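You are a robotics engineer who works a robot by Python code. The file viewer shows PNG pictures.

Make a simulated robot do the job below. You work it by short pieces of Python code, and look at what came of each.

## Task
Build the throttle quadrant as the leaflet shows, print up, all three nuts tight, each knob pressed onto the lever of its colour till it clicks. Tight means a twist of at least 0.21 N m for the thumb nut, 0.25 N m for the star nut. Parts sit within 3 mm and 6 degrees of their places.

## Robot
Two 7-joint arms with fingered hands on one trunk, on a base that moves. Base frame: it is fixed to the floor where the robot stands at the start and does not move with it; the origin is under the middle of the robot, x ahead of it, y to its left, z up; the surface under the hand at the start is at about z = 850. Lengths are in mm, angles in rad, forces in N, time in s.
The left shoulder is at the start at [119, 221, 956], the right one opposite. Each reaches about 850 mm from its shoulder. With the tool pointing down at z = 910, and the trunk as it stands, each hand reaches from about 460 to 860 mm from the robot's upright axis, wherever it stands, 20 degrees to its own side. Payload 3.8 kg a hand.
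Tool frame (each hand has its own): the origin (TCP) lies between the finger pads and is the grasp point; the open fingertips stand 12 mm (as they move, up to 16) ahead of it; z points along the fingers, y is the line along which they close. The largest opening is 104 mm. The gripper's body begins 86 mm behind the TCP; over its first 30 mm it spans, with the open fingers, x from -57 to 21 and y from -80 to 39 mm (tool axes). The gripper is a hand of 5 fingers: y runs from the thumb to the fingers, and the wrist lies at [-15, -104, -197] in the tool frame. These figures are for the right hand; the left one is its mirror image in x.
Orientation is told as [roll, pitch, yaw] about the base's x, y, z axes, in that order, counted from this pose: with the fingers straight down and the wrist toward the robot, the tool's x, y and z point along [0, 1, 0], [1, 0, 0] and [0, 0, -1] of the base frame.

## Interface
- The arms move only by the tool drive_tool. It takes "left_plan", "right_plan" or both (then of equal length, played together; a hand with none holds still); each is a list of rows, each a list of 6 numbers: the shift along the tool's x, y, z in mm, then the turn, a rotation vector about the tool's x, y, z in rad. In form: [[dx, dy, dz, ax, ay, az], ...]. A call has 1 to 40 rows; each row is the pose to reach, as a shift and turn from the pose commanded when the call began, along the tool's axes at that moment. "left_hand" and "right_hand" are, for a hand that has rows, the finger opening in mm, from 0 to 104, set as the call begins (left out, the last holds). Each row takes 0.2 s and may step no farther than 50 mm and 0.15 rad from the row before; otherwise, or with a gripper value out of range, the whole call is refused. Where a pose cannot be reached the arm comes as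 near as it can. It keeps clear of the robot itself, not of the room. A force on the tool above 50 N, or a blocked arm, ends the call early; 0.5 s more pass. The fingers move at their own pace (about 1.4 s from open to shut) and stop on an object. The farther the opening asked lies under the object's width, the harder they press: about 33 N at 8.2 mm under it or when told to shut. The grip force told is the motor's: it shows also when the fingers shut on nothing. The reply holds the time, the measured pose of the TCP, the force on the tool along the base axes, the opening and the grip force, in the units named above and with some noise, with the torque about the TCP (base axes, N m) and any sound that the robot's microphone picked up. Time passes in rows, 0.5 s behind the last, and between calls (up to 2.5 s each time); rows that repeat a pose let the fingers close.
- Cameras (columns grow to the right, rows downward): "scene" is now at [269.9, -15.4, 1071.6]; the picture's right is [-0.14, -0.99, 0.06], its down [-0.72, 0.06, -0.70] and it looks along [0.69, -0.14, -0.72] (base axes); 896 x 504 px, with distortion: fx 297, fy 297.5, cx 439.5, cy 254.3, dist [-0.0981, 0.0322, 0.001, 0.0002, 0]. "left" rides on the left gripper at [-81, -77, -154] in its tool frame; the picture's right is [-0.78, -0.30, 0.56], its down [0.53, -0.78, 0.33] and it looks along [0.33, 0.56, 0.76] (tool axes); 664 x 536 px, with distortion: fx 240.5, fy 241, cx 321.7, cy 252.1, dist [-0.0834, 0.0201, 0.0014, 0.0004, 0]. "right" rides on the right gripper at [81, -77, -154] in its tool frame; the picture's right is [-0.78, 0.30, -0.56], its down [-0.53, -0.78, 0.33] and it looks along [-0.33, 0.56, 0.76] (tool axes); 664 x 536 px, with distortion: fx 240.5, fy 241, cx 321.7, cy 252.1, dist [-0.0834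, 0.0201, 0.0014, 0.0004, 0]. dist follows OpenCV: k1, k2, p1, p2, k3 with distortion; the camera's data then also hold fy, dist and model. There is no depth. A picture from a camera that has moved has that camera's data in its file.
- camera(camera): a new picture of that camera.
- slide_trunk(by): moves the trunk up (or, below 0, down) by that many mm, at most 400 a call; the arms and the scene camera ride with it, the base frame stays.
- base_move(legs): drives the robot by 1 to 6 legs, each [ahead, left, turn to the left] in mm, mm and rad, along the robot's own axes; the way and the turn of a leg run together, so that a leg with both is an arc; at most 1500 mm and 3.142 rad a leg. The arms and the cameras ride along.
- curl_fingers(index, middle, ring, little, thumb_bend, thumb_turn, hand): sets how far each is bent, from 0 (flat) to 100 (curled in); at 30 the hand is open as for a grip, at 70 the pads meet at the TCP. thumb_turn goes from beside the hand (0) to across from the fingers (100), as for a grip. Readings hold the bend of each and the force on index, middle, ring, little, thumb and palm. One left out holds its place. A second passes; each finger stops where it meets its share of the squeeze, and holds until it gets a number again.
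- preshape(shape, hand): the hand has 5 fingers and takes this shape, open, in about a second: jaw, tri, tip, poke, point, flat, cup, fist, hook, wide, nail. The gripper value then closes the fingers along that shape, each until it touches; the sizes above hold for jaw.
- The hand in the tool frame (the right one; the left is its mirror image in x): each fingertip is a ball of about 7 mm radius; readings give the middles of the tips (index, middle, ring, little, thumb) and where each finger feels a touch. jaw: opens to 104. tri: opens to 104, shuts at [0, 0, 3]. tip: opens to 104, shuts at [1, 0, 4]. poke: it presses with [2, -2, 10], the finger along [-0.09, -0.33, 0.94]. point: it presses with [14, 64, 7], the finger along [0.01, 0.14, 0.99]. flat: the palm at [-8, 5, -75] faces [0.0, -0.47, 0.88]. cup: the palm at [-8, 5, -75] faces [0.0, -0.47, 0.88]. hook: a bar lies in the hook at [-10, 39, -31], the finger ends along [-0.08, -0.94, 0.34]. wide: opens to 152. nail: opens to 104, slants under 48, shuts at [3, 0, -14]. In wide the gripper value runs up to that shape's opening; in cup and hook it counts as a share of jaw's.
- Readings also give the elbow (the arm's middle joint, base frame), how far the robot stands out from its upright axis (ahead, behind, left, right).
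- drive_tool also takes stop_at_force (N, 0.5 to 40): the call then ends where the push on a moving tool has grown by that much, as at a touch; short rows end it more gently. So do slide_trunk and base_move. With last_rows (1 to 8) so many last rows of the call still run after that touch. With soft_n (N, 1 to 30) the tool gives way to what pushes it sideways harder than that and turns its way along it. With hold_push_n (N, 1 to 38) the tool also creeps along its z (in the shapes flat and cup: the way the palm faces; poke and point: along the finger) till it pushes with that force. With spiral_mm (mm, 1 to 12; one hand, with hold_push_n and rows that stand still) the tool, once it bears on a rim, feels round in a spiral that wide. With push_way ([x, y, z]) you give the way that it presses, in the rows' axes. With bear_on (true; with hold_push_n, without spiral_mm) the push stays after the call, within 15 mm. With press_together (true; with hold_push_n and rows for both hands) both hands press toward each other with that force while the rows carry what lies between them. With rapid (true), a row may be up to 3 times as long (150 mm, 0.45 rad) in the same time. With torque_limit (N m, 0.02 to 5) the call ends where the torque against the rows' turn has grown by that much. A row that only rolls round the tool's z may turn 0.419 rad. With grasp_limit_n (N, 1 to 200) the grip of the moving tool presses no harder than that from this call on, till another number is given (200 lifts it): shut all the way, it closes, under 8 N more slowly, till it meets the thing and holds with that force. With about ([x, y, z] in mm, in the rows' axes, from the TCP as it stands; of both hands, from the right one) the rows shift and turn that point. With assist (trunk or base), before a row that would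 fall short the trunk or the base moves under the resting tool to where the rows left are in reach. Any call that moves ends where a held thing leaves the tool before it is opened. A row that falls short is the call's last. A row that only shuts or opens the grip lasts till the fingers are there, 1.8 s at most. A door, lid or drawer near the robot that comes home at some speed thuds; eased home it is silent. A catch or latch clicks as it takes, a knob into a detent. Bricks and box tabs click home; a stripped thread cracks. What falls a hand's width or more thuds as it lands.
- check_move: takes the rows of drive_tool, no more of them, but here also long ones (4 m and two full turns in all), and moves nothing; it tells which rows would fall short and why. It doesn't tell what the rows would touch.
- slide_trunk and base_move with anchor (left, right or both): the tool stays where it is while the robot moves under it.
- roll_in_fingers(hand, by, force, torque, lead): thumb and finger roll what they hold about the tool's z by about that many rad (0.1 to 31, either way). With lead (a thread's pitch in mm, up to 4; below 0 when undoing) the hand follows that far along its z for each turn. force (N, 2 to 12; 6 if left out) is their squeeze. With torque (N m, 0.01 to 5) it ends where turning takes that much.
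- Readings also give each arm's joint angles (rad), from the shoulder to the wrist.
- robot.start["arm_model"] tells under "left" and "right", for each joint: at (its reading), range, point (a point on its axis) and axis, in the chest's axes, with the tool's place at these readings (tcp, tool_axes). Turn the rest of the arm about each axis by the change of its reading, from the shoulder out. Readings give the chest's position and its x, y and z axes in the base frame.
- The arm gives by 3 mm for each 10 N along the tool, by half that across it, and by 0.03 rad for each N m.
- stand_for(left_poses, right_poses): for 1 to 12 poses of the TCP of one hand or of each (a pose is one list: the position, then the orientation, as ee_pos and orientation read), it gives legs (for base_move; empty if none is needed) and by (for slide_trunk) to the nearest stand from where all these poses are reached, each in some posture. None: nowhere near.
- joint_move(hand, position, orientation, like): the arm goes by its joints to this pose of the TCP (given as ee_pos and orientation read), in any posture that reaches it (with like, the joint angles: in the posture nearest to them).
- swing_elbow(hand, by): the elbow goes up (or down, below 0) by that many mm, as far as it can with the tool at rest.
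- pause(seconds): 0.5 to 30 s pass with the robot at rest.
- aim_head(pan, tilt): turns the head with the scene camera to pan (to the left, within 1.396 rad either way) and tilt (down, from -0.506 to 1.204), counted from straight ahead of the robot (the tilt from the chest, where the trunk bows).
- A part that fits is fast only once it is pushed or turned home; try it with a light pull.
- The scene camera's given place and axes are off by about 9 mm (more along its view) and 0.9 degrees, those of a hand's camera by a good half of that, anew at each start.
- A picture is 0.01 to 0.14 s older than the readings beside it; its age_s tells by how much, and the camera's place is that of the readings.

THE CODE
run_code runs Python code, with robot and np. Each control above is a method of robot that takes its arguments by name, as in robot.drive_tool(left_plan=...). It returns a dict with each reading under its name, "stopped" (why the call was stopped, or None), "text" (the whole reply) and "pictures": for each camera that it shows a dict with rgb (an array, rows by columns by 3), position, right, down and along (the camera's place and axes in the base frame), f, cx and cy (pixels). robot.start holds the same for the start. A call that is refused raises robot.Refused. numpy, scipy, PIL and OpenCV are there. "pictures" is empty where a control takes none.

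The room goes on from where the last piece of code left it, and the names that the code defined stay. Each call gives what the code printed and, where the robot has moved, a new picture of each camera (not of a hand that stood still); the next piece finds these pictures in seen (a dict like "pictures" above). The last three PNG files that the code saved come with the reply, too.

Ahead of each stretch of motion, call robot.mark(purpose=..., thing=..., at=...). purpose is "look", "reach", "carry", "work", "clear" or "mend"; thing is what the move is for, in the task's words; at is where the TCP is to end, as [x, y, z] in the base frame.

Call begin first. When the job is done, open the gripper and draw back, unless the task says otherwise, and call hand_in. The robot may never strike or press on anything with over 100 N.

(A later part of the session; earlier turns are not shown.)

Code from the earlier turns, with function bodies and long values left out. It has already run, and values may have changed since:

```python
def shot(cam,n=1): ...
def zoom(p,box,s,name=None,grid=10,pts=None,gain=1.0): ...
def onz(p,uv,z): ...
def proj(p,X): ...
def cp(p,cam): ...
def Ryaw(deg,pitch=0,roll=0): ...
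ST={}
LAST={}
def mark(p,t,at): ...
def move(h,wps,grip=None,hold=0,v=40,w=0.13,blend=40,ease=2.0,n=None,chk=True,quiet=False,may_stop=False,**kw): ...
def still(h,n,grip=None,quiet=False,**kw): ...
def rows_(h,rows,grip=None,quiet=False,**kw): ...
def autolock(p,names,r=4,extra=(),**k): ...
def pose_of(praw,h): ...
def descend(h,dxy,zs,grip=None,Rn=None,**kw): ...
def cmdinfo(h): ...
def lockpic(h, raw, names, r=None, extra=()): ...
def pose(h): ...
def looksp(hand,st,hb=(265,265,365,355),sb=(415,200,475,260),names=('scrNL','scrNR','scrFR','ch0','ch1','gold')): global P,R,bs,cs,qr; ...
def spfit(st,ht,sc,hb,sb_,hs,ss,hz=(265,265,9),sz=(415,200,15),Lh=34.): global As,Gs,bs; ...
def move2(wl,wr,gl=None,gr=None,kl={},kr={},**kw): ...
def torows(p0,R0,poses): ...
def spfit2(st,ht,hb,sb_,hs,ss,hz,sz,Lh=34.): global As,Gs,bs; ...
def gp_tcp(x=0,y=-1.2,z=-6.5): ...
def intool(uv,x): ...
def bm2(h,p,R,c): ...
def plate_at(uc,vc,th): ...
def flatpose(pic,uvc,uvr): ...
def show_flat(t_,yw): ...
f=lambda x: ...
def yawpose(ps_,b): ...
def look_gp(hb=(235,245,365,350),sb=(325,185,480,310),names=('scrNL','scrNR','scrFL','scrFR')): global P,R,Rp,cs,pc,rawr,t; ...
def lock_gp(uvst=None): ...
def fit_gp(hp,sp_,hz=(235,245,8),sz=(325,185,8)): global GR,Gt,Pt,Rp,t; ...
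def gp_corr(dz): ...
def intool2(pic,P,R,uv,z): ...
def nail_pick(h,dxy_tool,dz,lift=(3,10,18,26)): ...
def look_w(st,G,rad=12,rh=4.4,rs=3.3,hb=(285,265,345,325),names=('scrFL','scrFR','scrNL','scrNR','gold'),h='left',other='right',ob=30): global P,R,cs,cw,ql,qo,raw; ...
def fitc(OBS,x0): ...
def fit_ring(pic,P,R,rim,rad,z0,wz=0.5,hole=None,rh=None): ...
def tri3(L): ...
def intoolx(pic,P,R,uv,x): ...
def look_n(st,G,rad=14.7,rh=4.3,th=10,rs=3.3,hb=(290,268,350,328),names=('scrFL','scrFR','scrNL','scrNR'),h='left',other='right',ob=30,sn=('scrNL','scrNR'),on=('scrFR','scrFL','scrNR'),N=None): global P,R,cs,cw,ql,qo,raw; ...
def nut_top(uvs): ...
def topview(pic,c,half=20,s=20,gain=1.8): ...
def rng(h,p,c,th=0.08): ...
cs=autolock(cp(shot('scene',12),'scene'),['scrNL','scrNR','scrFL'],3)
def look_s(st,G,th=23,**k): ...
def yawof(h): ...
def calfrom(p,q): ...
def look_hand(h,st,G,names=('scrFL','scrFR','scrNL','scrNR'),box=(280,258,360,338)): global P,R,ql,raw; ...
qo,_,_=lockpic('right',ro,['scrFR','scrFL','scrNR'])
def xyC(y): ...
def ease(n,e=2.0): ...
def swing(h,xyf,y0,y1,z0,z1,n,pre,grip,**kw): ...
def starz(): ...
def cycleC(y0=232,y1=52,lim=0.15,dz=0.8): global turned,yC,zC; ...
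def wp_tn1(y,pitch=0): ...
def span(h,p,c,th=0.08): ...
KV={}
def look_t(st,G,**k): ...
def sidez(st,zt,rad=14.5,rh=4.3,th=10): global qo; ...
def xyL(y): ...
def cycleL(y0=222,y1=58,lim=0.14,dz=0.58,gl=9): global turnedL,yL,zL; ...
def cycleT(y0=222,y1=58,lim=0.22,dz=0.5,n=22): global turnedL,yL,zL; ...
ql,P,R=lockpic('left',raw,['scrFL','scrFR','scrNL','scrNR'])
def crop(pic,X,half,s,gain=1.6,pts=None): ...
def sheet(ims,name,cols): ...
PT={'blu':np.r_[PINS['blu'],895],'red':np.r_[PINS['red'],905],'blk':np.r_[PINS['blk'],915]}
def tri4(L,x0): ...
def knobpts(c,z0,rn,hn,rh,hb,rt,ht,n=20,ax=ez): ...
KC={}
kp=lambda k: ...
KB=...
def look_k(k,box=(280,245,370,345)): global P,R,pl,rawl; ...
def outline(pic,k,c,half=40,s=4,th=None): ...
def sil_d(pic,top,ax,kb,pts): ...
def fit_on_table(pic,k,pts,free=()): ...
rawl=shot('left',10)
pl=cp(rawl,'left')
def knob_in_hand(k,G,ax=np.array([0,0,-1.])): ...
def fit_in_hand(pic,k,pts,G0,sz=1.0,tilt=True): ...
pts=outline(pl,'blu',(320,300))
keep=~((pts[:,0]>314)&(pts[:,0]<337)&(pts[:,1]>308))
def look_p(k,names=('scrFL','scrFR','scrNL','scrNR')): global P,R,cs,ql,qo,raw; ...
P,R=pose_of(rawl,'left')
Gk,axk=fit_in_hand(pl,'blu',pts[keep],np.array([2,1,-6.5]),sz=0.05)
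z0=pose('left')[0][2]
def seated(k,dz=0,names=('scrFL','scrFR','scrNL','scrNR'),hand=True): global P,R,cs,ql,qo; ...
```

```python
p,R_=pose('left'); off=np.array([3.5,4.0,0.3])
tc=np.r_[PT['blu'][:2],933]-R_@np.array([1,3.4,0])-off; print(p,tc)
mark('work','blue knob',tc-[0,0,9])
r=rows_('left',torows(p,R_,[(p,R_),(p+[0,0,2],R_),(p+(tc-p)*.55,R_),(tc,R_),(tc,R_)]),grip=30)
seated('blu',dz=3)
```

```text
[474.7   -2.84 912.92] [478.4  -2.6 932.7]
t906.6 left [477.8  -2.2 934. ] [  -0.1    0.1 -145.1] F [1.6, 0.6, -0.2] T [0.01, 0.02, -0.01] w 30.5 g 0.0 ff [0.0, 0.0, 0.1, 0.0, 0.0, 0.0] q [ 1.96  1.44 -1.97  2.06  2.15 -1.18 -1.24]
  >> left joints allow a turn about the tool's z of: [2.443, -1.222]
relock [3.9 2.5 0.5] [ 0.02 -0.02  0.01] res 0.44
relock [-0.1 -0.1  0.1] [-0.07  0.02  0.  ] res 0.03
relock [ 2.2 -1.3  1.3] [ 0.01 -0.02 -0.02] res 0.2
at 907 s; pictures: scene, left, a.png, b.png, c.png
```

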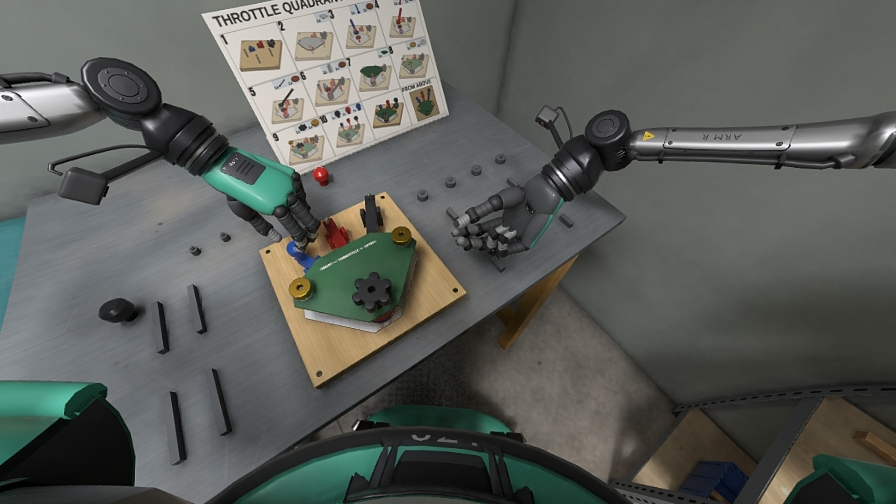

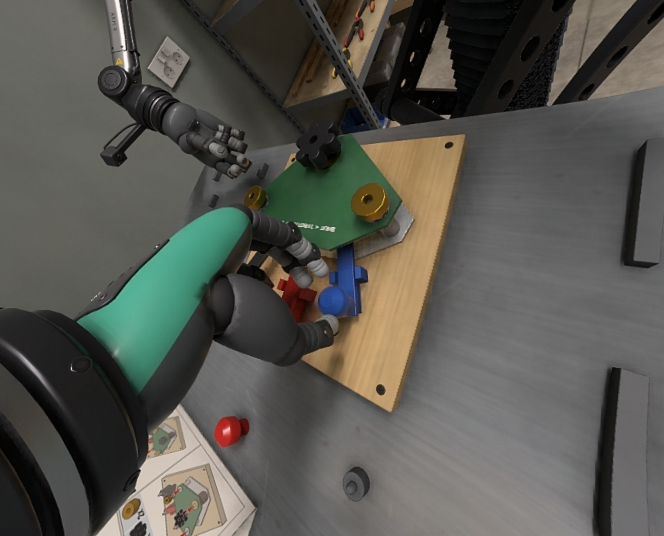

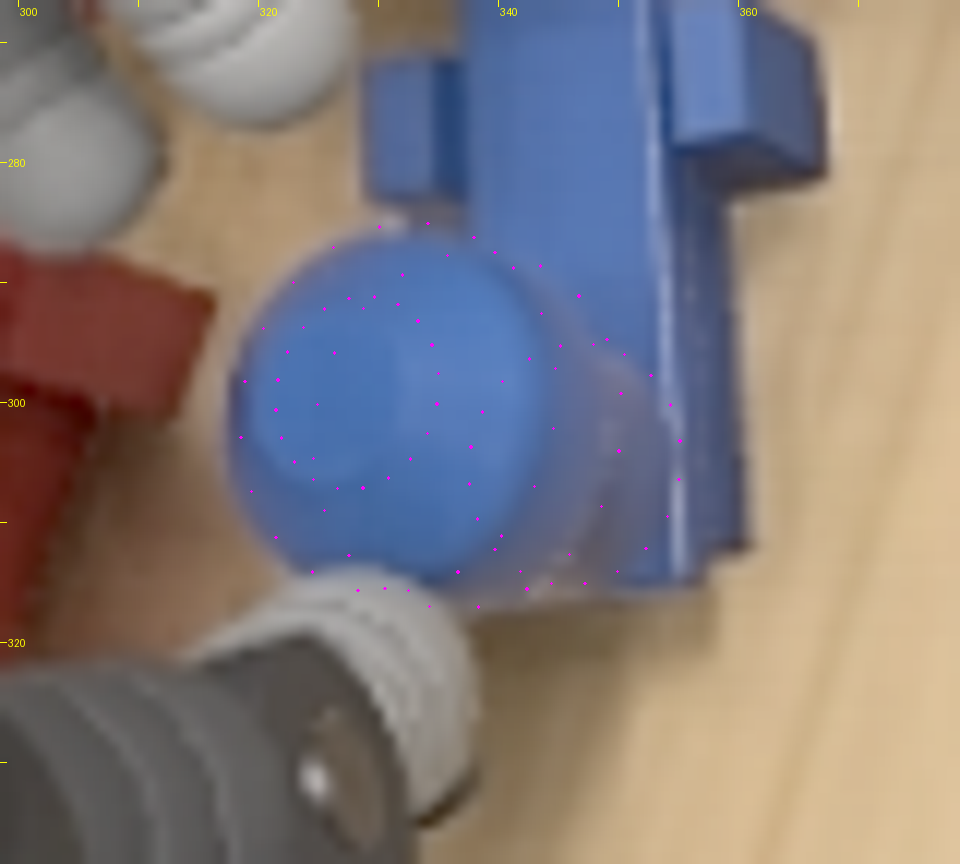

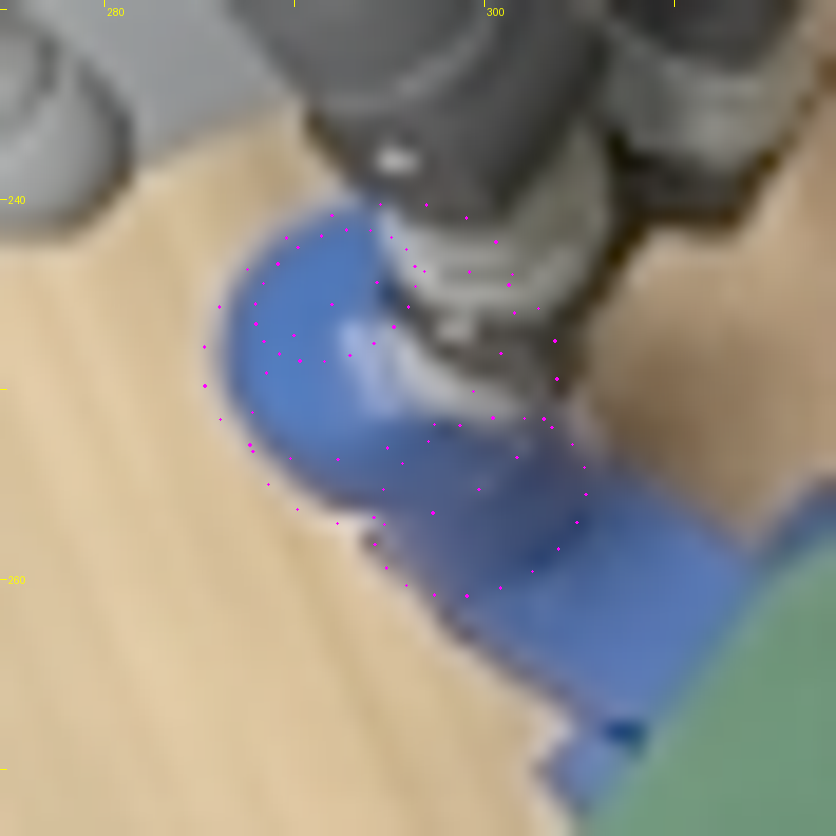

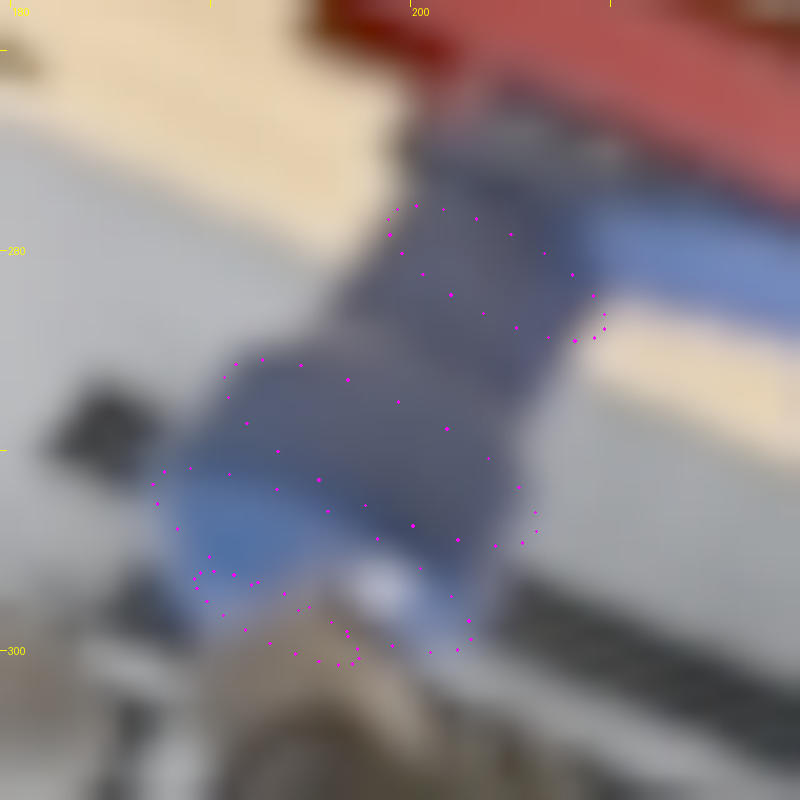

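```python
p,R_=pose('left'); top=onz(ql,(325.8,299.5),917); c_=(top-P)@R; print(top,c_)
d=R_@np.array([c_[0]-1,c_[1]-3.2,0])*.8
r=rows_('left',torows(p,R_,[(p+d,R_)]*2+[(p+d-[0,0,z],R_) for z in (2,4,6)]),grip=0,grasp_limit_n=200)
print(r['left_fingertips'])
r=still('left',7,hold_push_n=22); print(r['left_fingertips']); print(pose('left')[0])
seated('blu')
```

```text
[480.24  -3.57 917.  ] [ 2.09  3.63 15.23]
t909.3 left [478.3  -3.6 929.5] [  -0.1    0.1 -145.2] F [0.8, 0.9, 5.3] T [-0.01, 0.06, -0.01] w 0.2 g 33.0 ff [0.0, 0.0, 0.0, 0.1, 0.1, 0.0] q [ 1.96  1.43 -1.97  2.05  2.15 -1.17 -1.25]
  >> left joints allow a turn about the tool's z of: [2.443, -1.222]
  >> heard: snap
[[-8.0, 0.5, 2.6], [10.5, 0.8, 2.0], [24.6, -5.9, -63.6], [36.1, -7.4, -68.8], [-0.3, 0.1, -0.2]]
t911.0 left [476.   -5.3 929.3] [   0.1    0.1 -145. ] F [-1.1, 0.5, 22.7] T [0.05, 0.09, 0.01] w 0.2 g 33.0 ff [40.7, 0.1, 0.0, 0.0, 0.1, 0.1] q [ 1.94  1.43 -1.96  2.05  2.15 -1.16 -1.25]
  >> left_mean force: [-1.12, 0.79, 19.18]
  >> left_touch: [[-4.6, 0.8, 6.6], -, -, -, -]
  >> right_mean force: [-0.11, 0.08, -0.03]
  >> left joints allow a turn about the tool's z of: [2.443, -1.222]
[[-8.3, -0.1, 1.0], [10.5, 0.8, 2.0], [24.7, -5.2, -65.9], [36.9, -5.5, -71.0], [0.4, -0.9, 0.2]]
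[478.64  -3.57 917.92]
relock [ 4.6  3.  -0.1] [ 0.02 -0.03  0.01] res 0.45
relock [-0.1 -0.1  0.2] [-0.08  0.03 -0.01] res 0.04
relock [ 1.6 -1.   1.1] [ 0.01 -0.01 -0.02] res 0.17
at 911 s; pictures: scene, left, a.png, b.png, c.png
```

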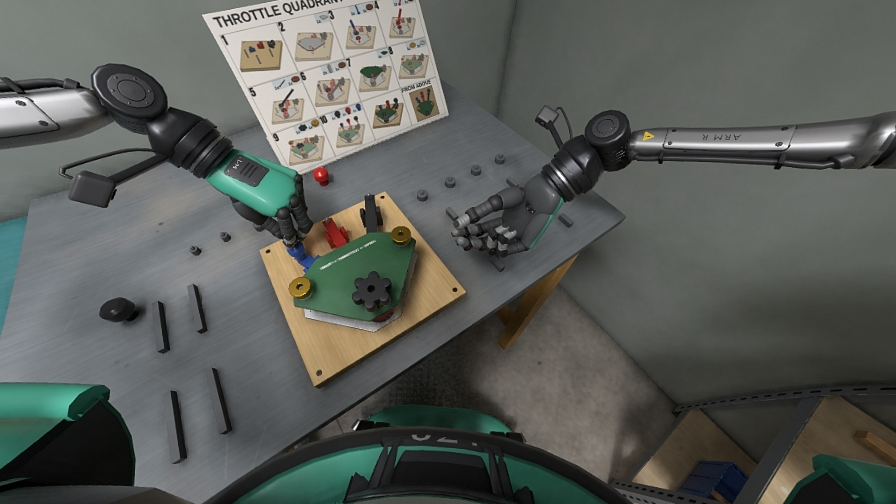

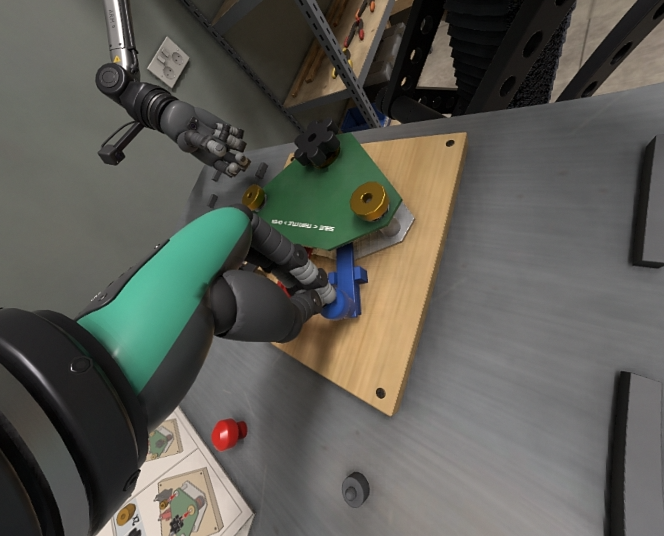

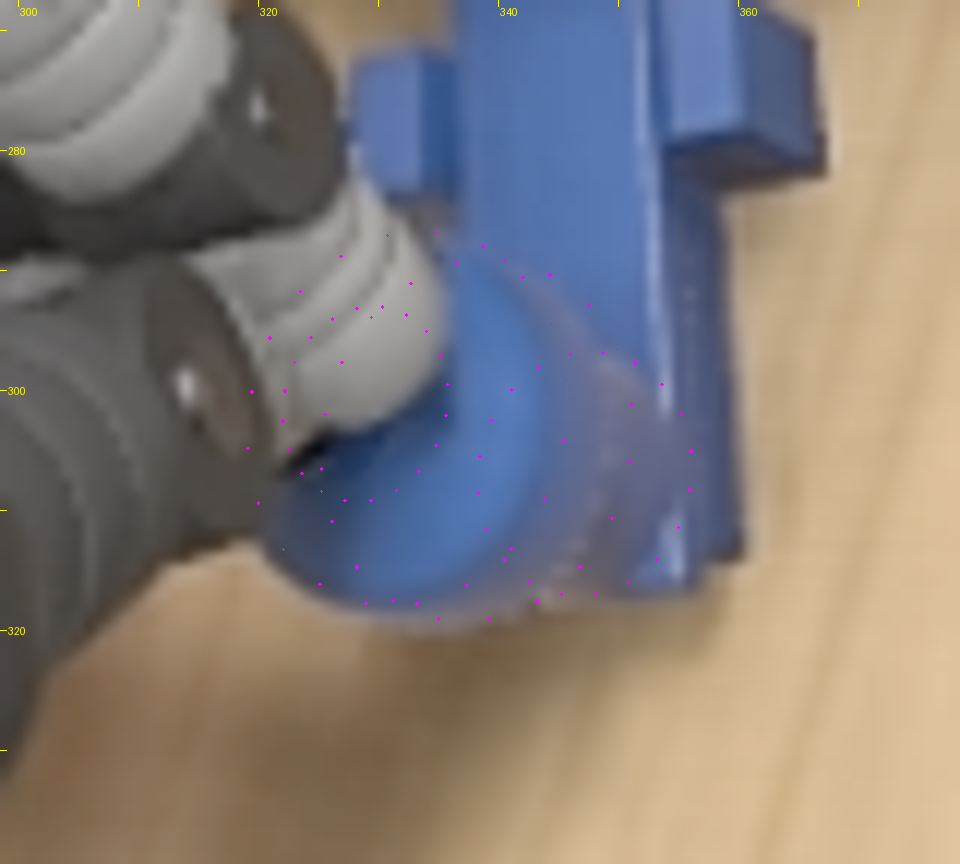

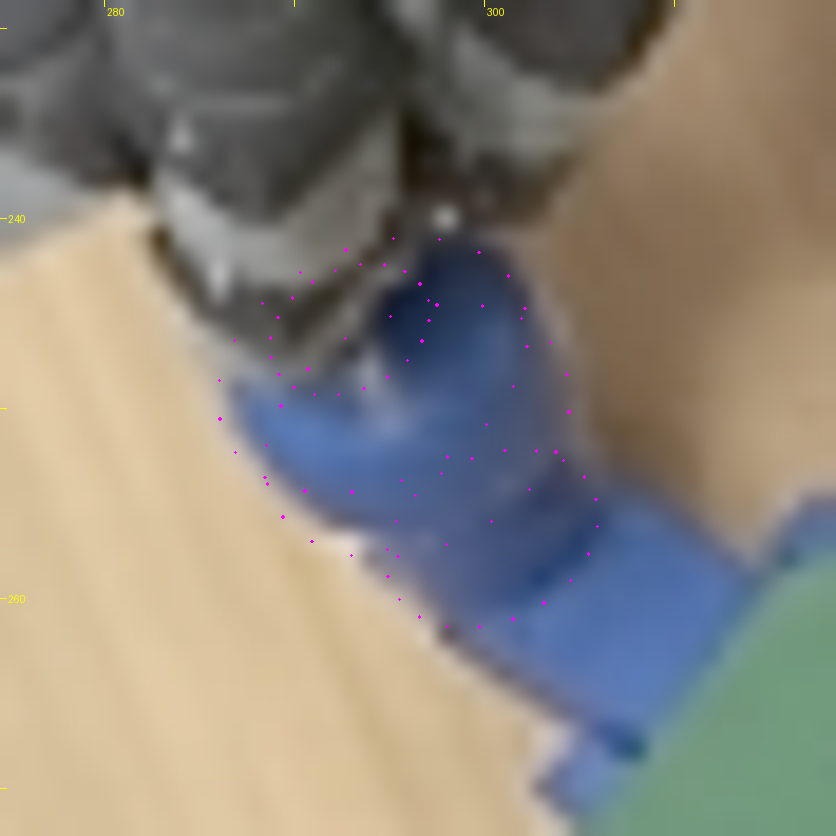

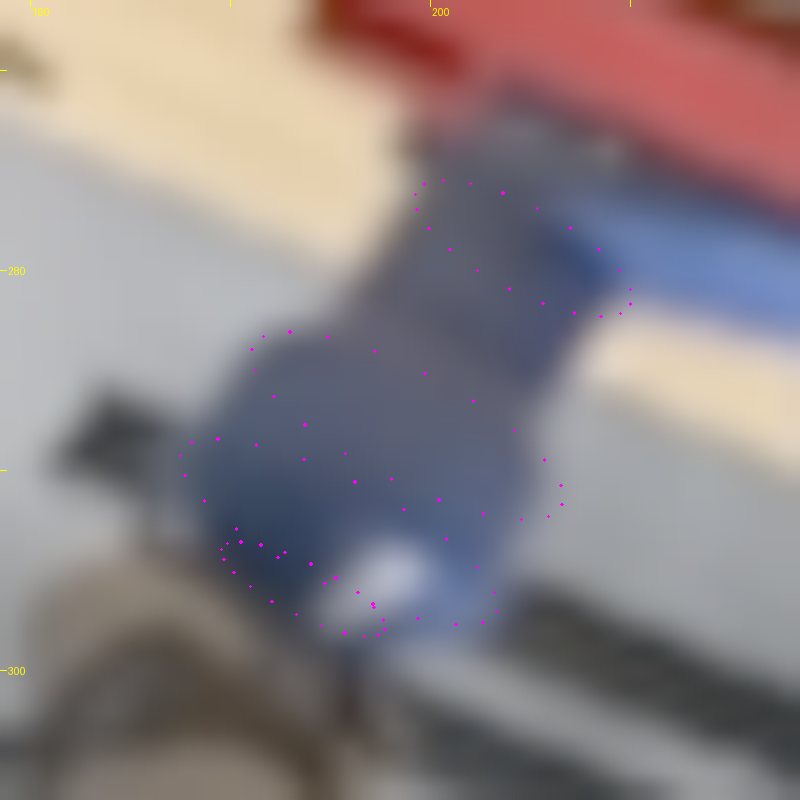

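```python
p,R_=pose('left'); off=np.array([3.3,4.0,0.3])
tc=np.r_[PT['blu'][:2],907.2]-R_@np.array([1,1.5,0])-off; print(p,tc)
mark('work','blue knob',tc)
r=rows_('left',torows(p,R_,[(p+[0,0,7],R_),(p+[0,0,14],R_)]),quiet=True)
p,R_=pose('left')
r=rows_('left',torows(p,R_,[(p,R_),(np.r_[tc[:2],p[2]-3],R_),(tc+[0,0,12],R_),(tc+[0,0,4],R_),(tc,R_)]),grip=40)
r=still('left',3,grip=0,grasp_limit_n=16); print(r['left_fingertips']); z0=ST['left_ee_pos'][2]
r=descend('left',(0,0),[-0.6,-1.2,-1.8,-2.2,-2.2,-2.2]); print('rose',ST['left_ee_pos'][2]-z0,r['left_fingertips'])
seated('blu')
```

```text
[478.64  -3.57 917.92] [477.04  -3.69 906.9 ]
t913.9 left [476.8  -4.2 907.5] [  -0.1    0.2 -145.1] F [-0.3, -0.6, 0.2] T [-0.03, 0.0, 0.01] w 41.3 g 0.1 ff [0.0, 0.1, 0.0, 0.0, 0.1, 0.1] q [ 1.89  1.42 -1.97  2.05  2.13 -1.12 -1.28]
  >> left joints allow a turn about the tool's z of: [2.443, -1.222]
t915.8 left [476.7  -4.  907.4] [  -0.1    0.2 -145.1] F [-0.7, 1.2, 0.6] T [0.0, -0.01, 0.0] w 19.5 g 11.6 ff [4.4, 4.9, 0.1, 0.1, 9.9, 0.0] q [ 1.89  1.42 -1.97  2.05  2.13 -1.12 -1.28]
  >> left_mean force: [-0.32, 0.06, 0.42]
  >> left_touch: [[-5.6, 10.1, 4.0], [7.0, 10.2, 4.1], -, -, [1.3, -13.7, 2.4]]
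  >> right_mean force: [-0.1, -0.02, 0.03]
  >> left joints allow a turn about the tool's z of: [2.443, -1.222]
[[-9.8, 15.4, 4.7], [8.8, 14.6, 4.0], [26.4, -6.8, -59.8], [35.7, -7.3, -66.6], [-0.1, -18.8, 2.7]]
t917.2 left [476.2  -3.1 908.2] [  -0.1    0.2 -145.1] F [-1.6, -0.6, -4.2] T [-0.02, 0.0, -0.01] w 17.2 g 15.5 ff [6.0, 6.5, 0.1, 0.0, 13.0, 0.0] q [ 1.9   1.43 -1.97  2.05  2.13 -1.13 -1.27]
  >> left_mean force: [-1.0, -0.04, -3.96]
  >> left_touch: [[-7.1, 10.1, 3.1], [7.9, 10.9, 4.6], -, -, [-0.4, -13.6, 3.7]]
  >> right_mean force: [-0.04, -0.05, -0.01]
  >> left joints allow a turn about the tool's z of: [2.443, -1.222]
rose 0.8000000000000682 [[-9.1, 13.3, 4.4], [8.6, 15.3, 3.0], [24.4, -4.9, -65.1], [36.6, -5.9, -70.7], [-0.3, -18.5, 2.5]]
relock [ 4.3  3.5 -0.3] [ 0.02 -0.03  0.  ] res 0.38
relock [-0.1 -0.1  0.1] [-0.06  0.02 -0.04] res 0.03
relock [ 2.8 -1.5  1.6] [ 0.01 -0.02 -0.03] res 0.27
at 917 s; pictures: scene, left, a.png, b.png, c.png
```

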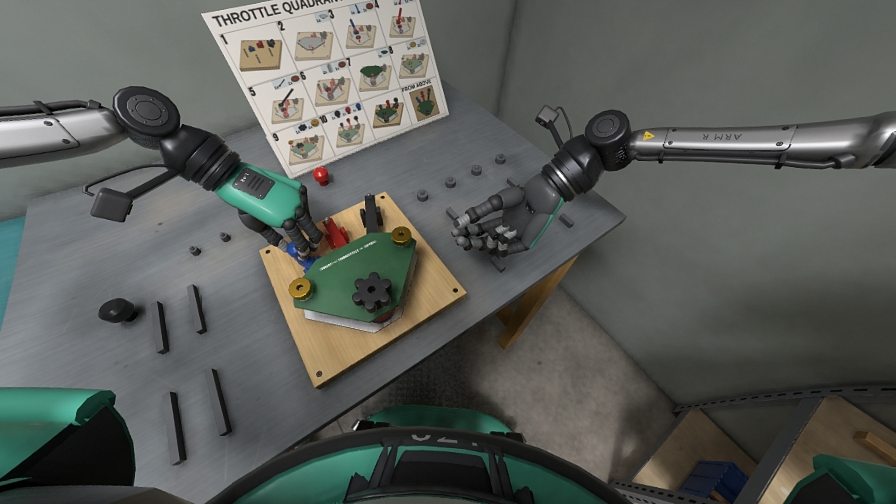

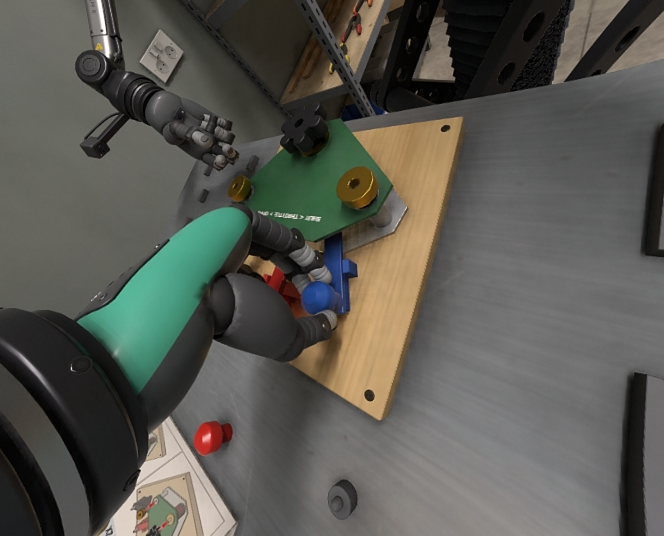

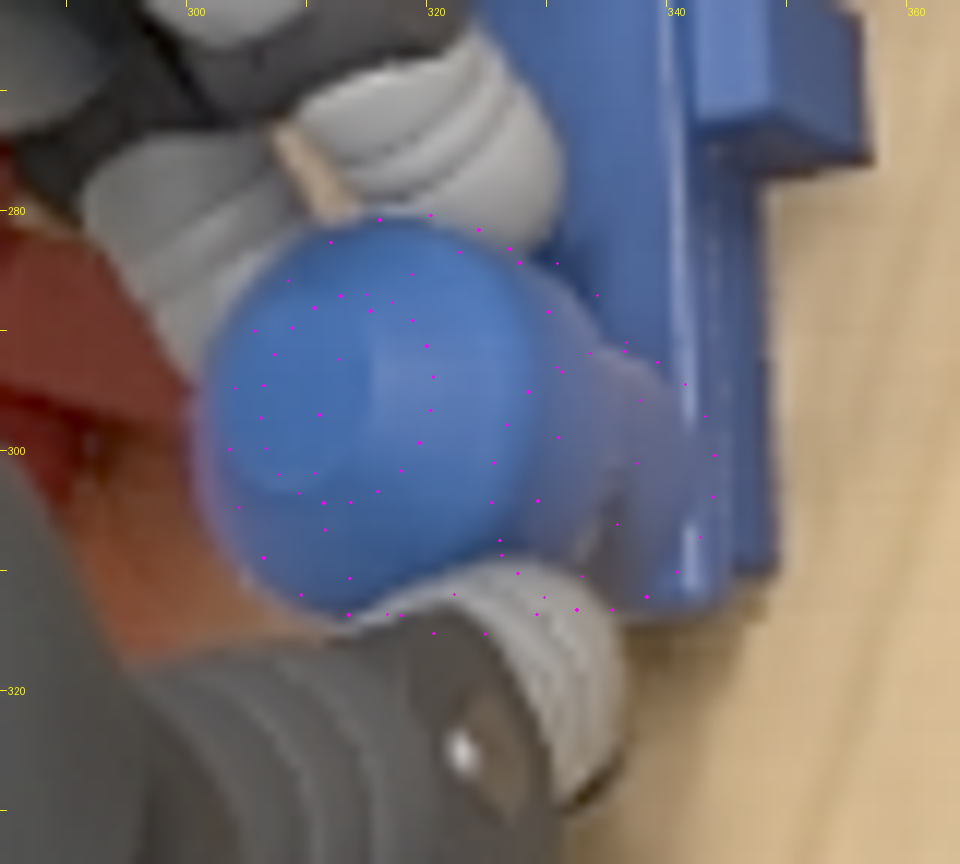

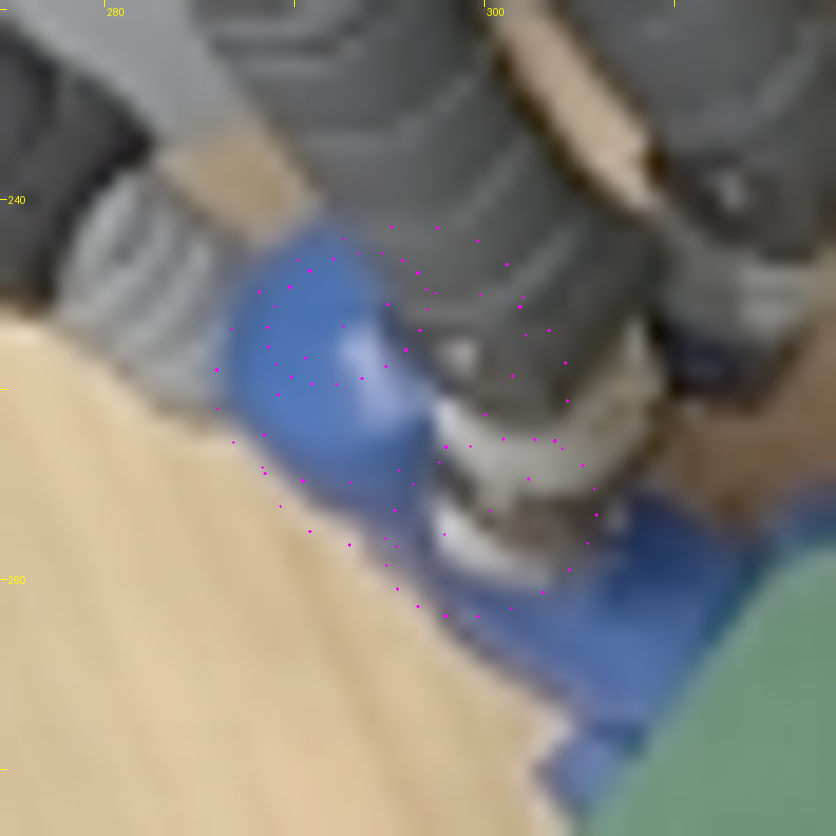

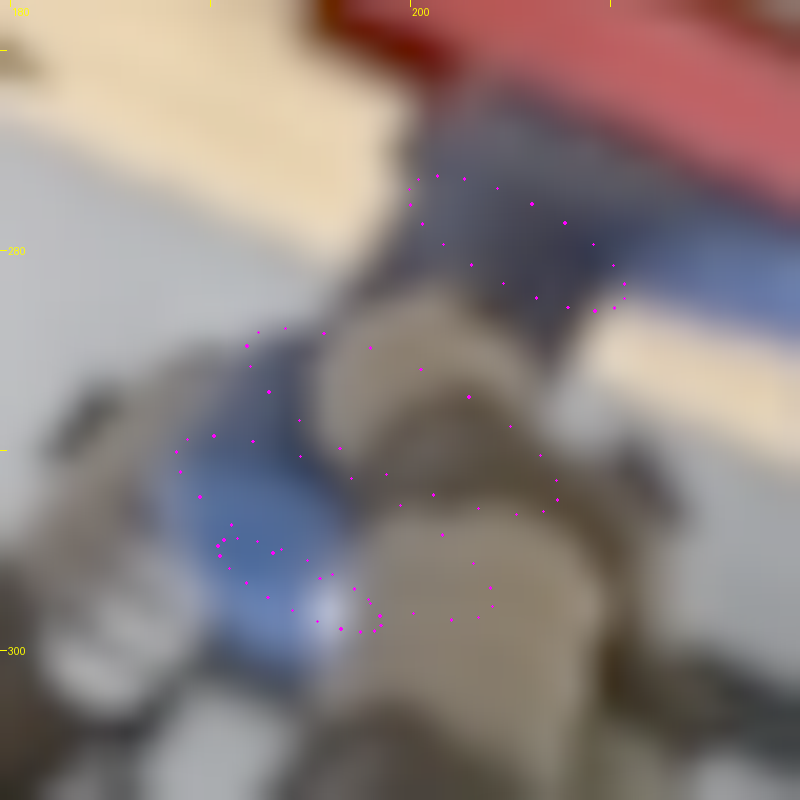

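```python
r=descend('left',(0,0),[1.1,2.2],quiet=True)
p,R_=pose('left'); mark('clear','blue knob',p+[0,0,35])
r=still('left',2,grip=46,quiet=True)
k='red'; mark('reach','red knob',np.r_[KC[k][:2],875]); Rk=Ryaw(-135)
r=move('left',[(p+[0,0,40],R_),([590,-80,945],Rk),(np.r_[KC[k][:2]-[3.5,2.5],903],Rk)],v=40,w=0.145,blend=30,hold=1)
look_k(k)
pts=outline(pl,'red',proj(pl,KC['red']-[0,0,10])[0]); xy,kb=fit_on_table(pl,'red',pts,free=('rn','rh','hn','hb'))
print((np.r_[xy,871.5]-P)@R)
seated('blu',hand=False)
zoom(pl,(300,270,375,340),13,'a.png',gain=1.5,pts=np.r_[proj(pl,knobpts(xy,850,**kb))])
```

```text
>> left_touch: [[-7.3, 9.5, 3.3], [7.5, 10.9, 4.8], -, -, [1.2, -13.2, 3.7]]
  >> left_mean force: [-0.37, 0.28, 0.11]
  >> right_mean force: [0.14, -0.08, 0.04]
t922.2 left [ 639.5 -136.3  902.5] [   0.1   -0.1 -135.2] F [-0.2, -1.3, -0.3] T [0.0, 0.0, -0.02] w 46.2 g 0.1 ff [0.0, 0.0, 0.0, 0.0, 0.0, 0.0] q [ 1.73  0.83 -1.88  1.06  2.4  -1.24 -1.51]
  >> left joints allow a turn about the tool's z of: [0.698, -1.047]
rms 0.41 [ 637.3 -135.     9.3   14.4   17.8   28. ]
[-1.18  1.53 31.43]
relock [-0.2 -0.   0.4] [-0.04  0.01 -0.  ] res 0.08
relock [ 2.9 -1.4  1.7] [ 0.01 -0.02 -0.03] res 0.33
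at 922 s; pictures: scene, left, b.png, c.png, a.png
```

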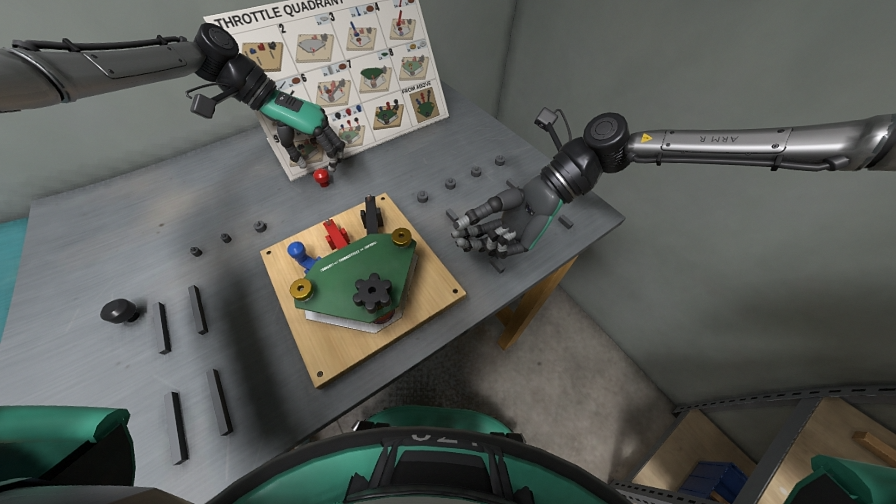

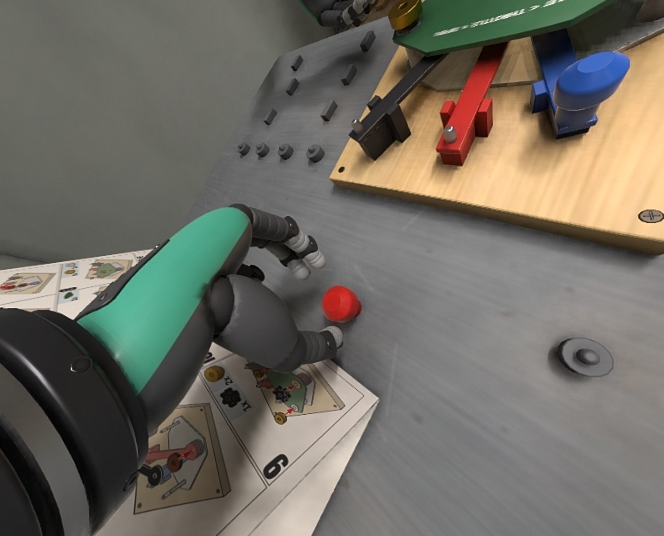

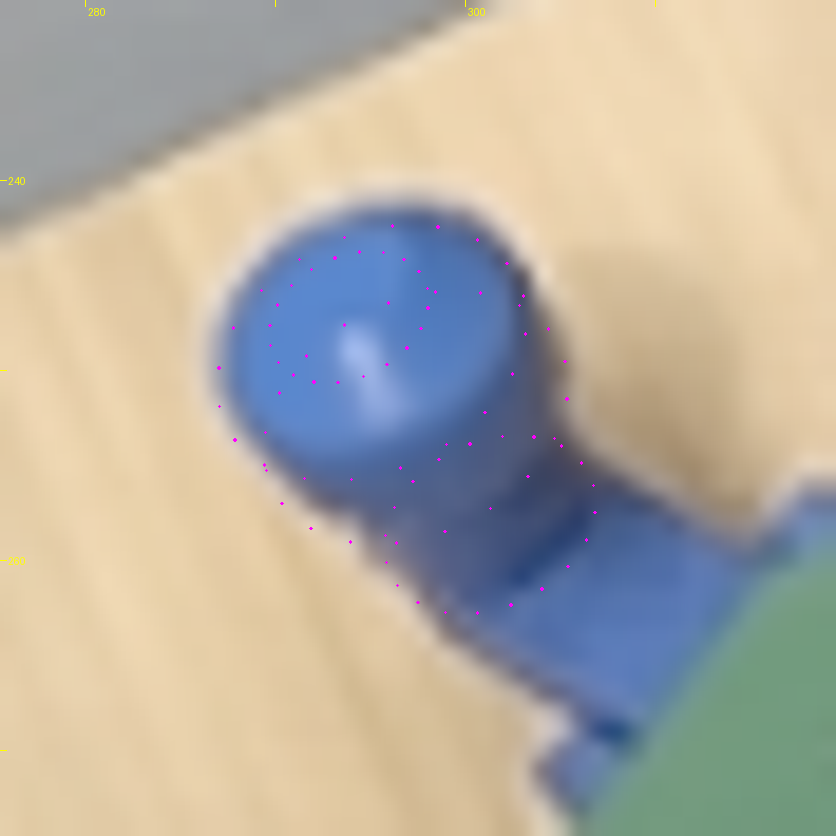

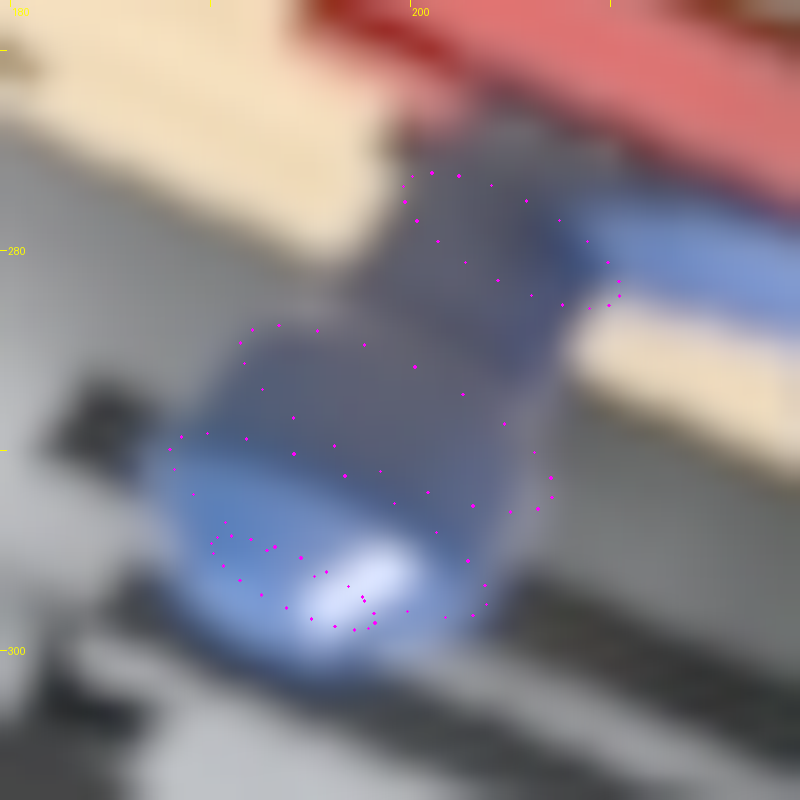

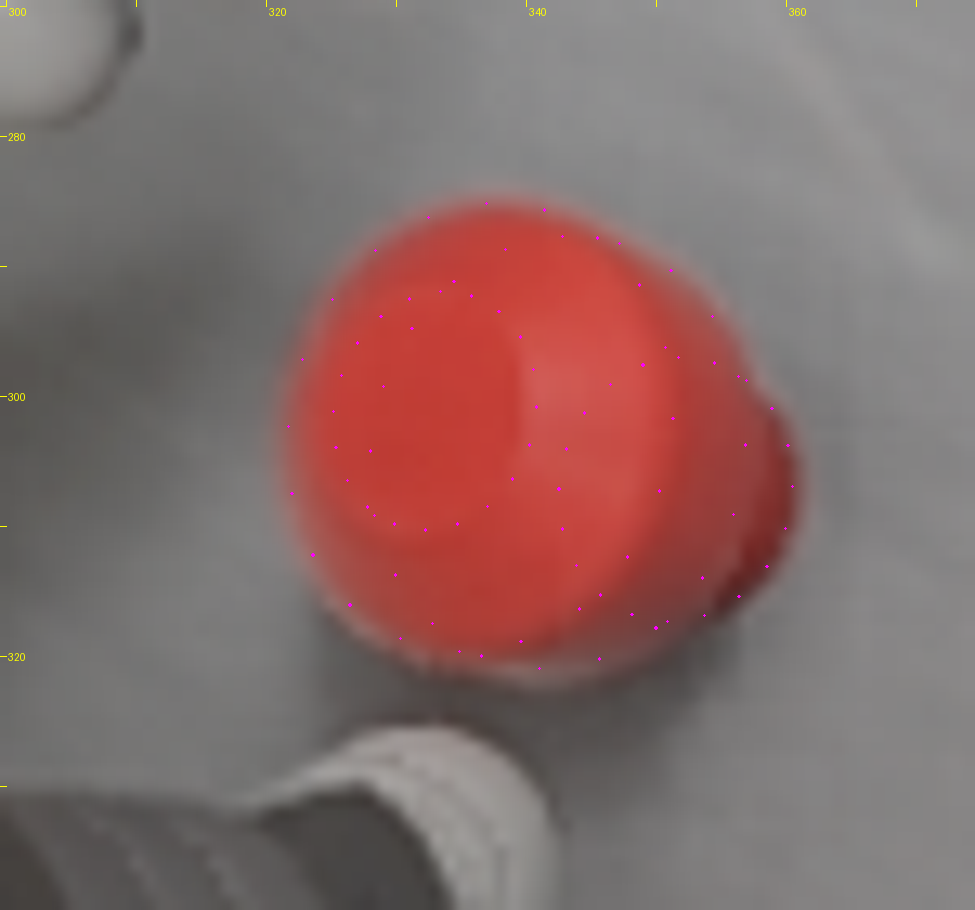

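```python
KV['L10']=pl
zoom(pl,(525,35,640,145),9,'b.png',gain=1.6)
KB['red']=dict(kb); KB['red']['rh']=14.9; KB['red']['hn']=17
c_=(np.r_[xy,872.0]-P)@R; p,R_=pose('left'); d=R_@np.array([c_[0]-0.5-0.4,c_[1]-0.5-1.6,0]); dz=c_[2]-3.3
r=move('left',[(p+d-[0,0,dz-14],R_),(p+d-[0,0,dz],R_)],v=7,blend=6,stop_at_force=3)
assert not r['stopped']
r=still('left',4,grip=0,grasp_limit_n=12); print(cmdinfo('left')[2][[0,1,4]].round(1))
assert ST['left_gripper_width']>15 and ST['left_grip_force']>4
mark('carry','red knob',PT['red']+[0,0,12])
p,R_=pose('left')
r=rows_('left',torows(p,R_,[(p+[0,0,z]+np.array([-.9,.4,0])*max(0,z-14)*.7,R_) for z in (3,10,20,30,42)]))
rawl=shot('left',10); pl=cp(rawl,'left'); P,R=pose_of(rawl,'left')
pts=outline(pl,'red',(320,300)); keep=~((pts[:,0]>314)&(pts[:,0]<339)&(pts[:,1]>309))
KB['red']['rh']=14.5
Gk,axk=fit_in_hand(pl,'red',pts[keep],np.array([1,2,3.3-11.0]),sz=0.05); Bk=Gk-axk*KB['red']['ht']
zoom(pl,(285,265,355,335),13,'a.png',gain=1.5,pts=proj(pl,knob_in_hand('red',Gk,axk)))
```

```text
t924.0 left [ 638.6 -133.4  875.4] [   0.1   -0.1 -135. ] F [-0.3, -0.5, -0.1] T [0.02, -0.01, 0.02] w 46.2 g 0.1 ff [0.0, 0.1, 0.0, 0.0, 0.0, 0.1] q [ 1.67  0.82 -1.87  1.04  2.4  -1.2  -1.54]
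  >> left joints allow a turn about the tool's z of: [0.698, -0.873]
t926.1 left [ 638.7 -133.5  875.7] [   0.1   -0.1 -135. ] F [-0.6, 0.2, 0.1] T [0.02, 0.01, -0.03] w 20.7 g 9.9 ff [5.1, 3.6, 0.0, 0.0, 9.1, 0.0] q [ 1.67  0.82 -1.87  1.03  2.4  -1.21 -1.54]
  >> left_mean force: [-0.11, 0.1, 0.42]
  >> left_touch: [[-6.9, 14.6, 5.2], [6.2, 13.7, 3.6], -, -, [0.1, -14.0, 4.8]]
  >> right_mean force: [0.1, 0.12, 0.09]
  >> left joints allow a turn about the tool's z of: [0.698, -0.873]
[[ -8.9  18.    4. ]
 [  8.   18.    4. ]
 [ -0.1 -18.8   3. ]]
t927.6 left [ 623.2 -125.6  917.3] [   0.1    0.  -135. ] F [0.5, -0.3, -0.3] T [0.0, 0.02, -0.02] w 21.5 g 12.4 ff [6.3, 4.4, 0.0, 0.0, 11.5, 0.0] q [ 1.81  0.91 -1.91  1.22  2.38 -1.2  -1.43]
  >> left_touch: [[-6.9, 13.1, 4.1], [5.9, 12.4, 3.2], -, -, [-0.1, -13.2, 2.9]]
  >> left joints allow a turn about the tool's z of: [1.571, -4.189]
top [ 0.17  3.31 -7.7 ] tilt deg [-1.4  1.1] bottom [ 0.96  2.67 25.29] med 0.14
at 928 s; pictures: scene, left, b.png, a.png
```

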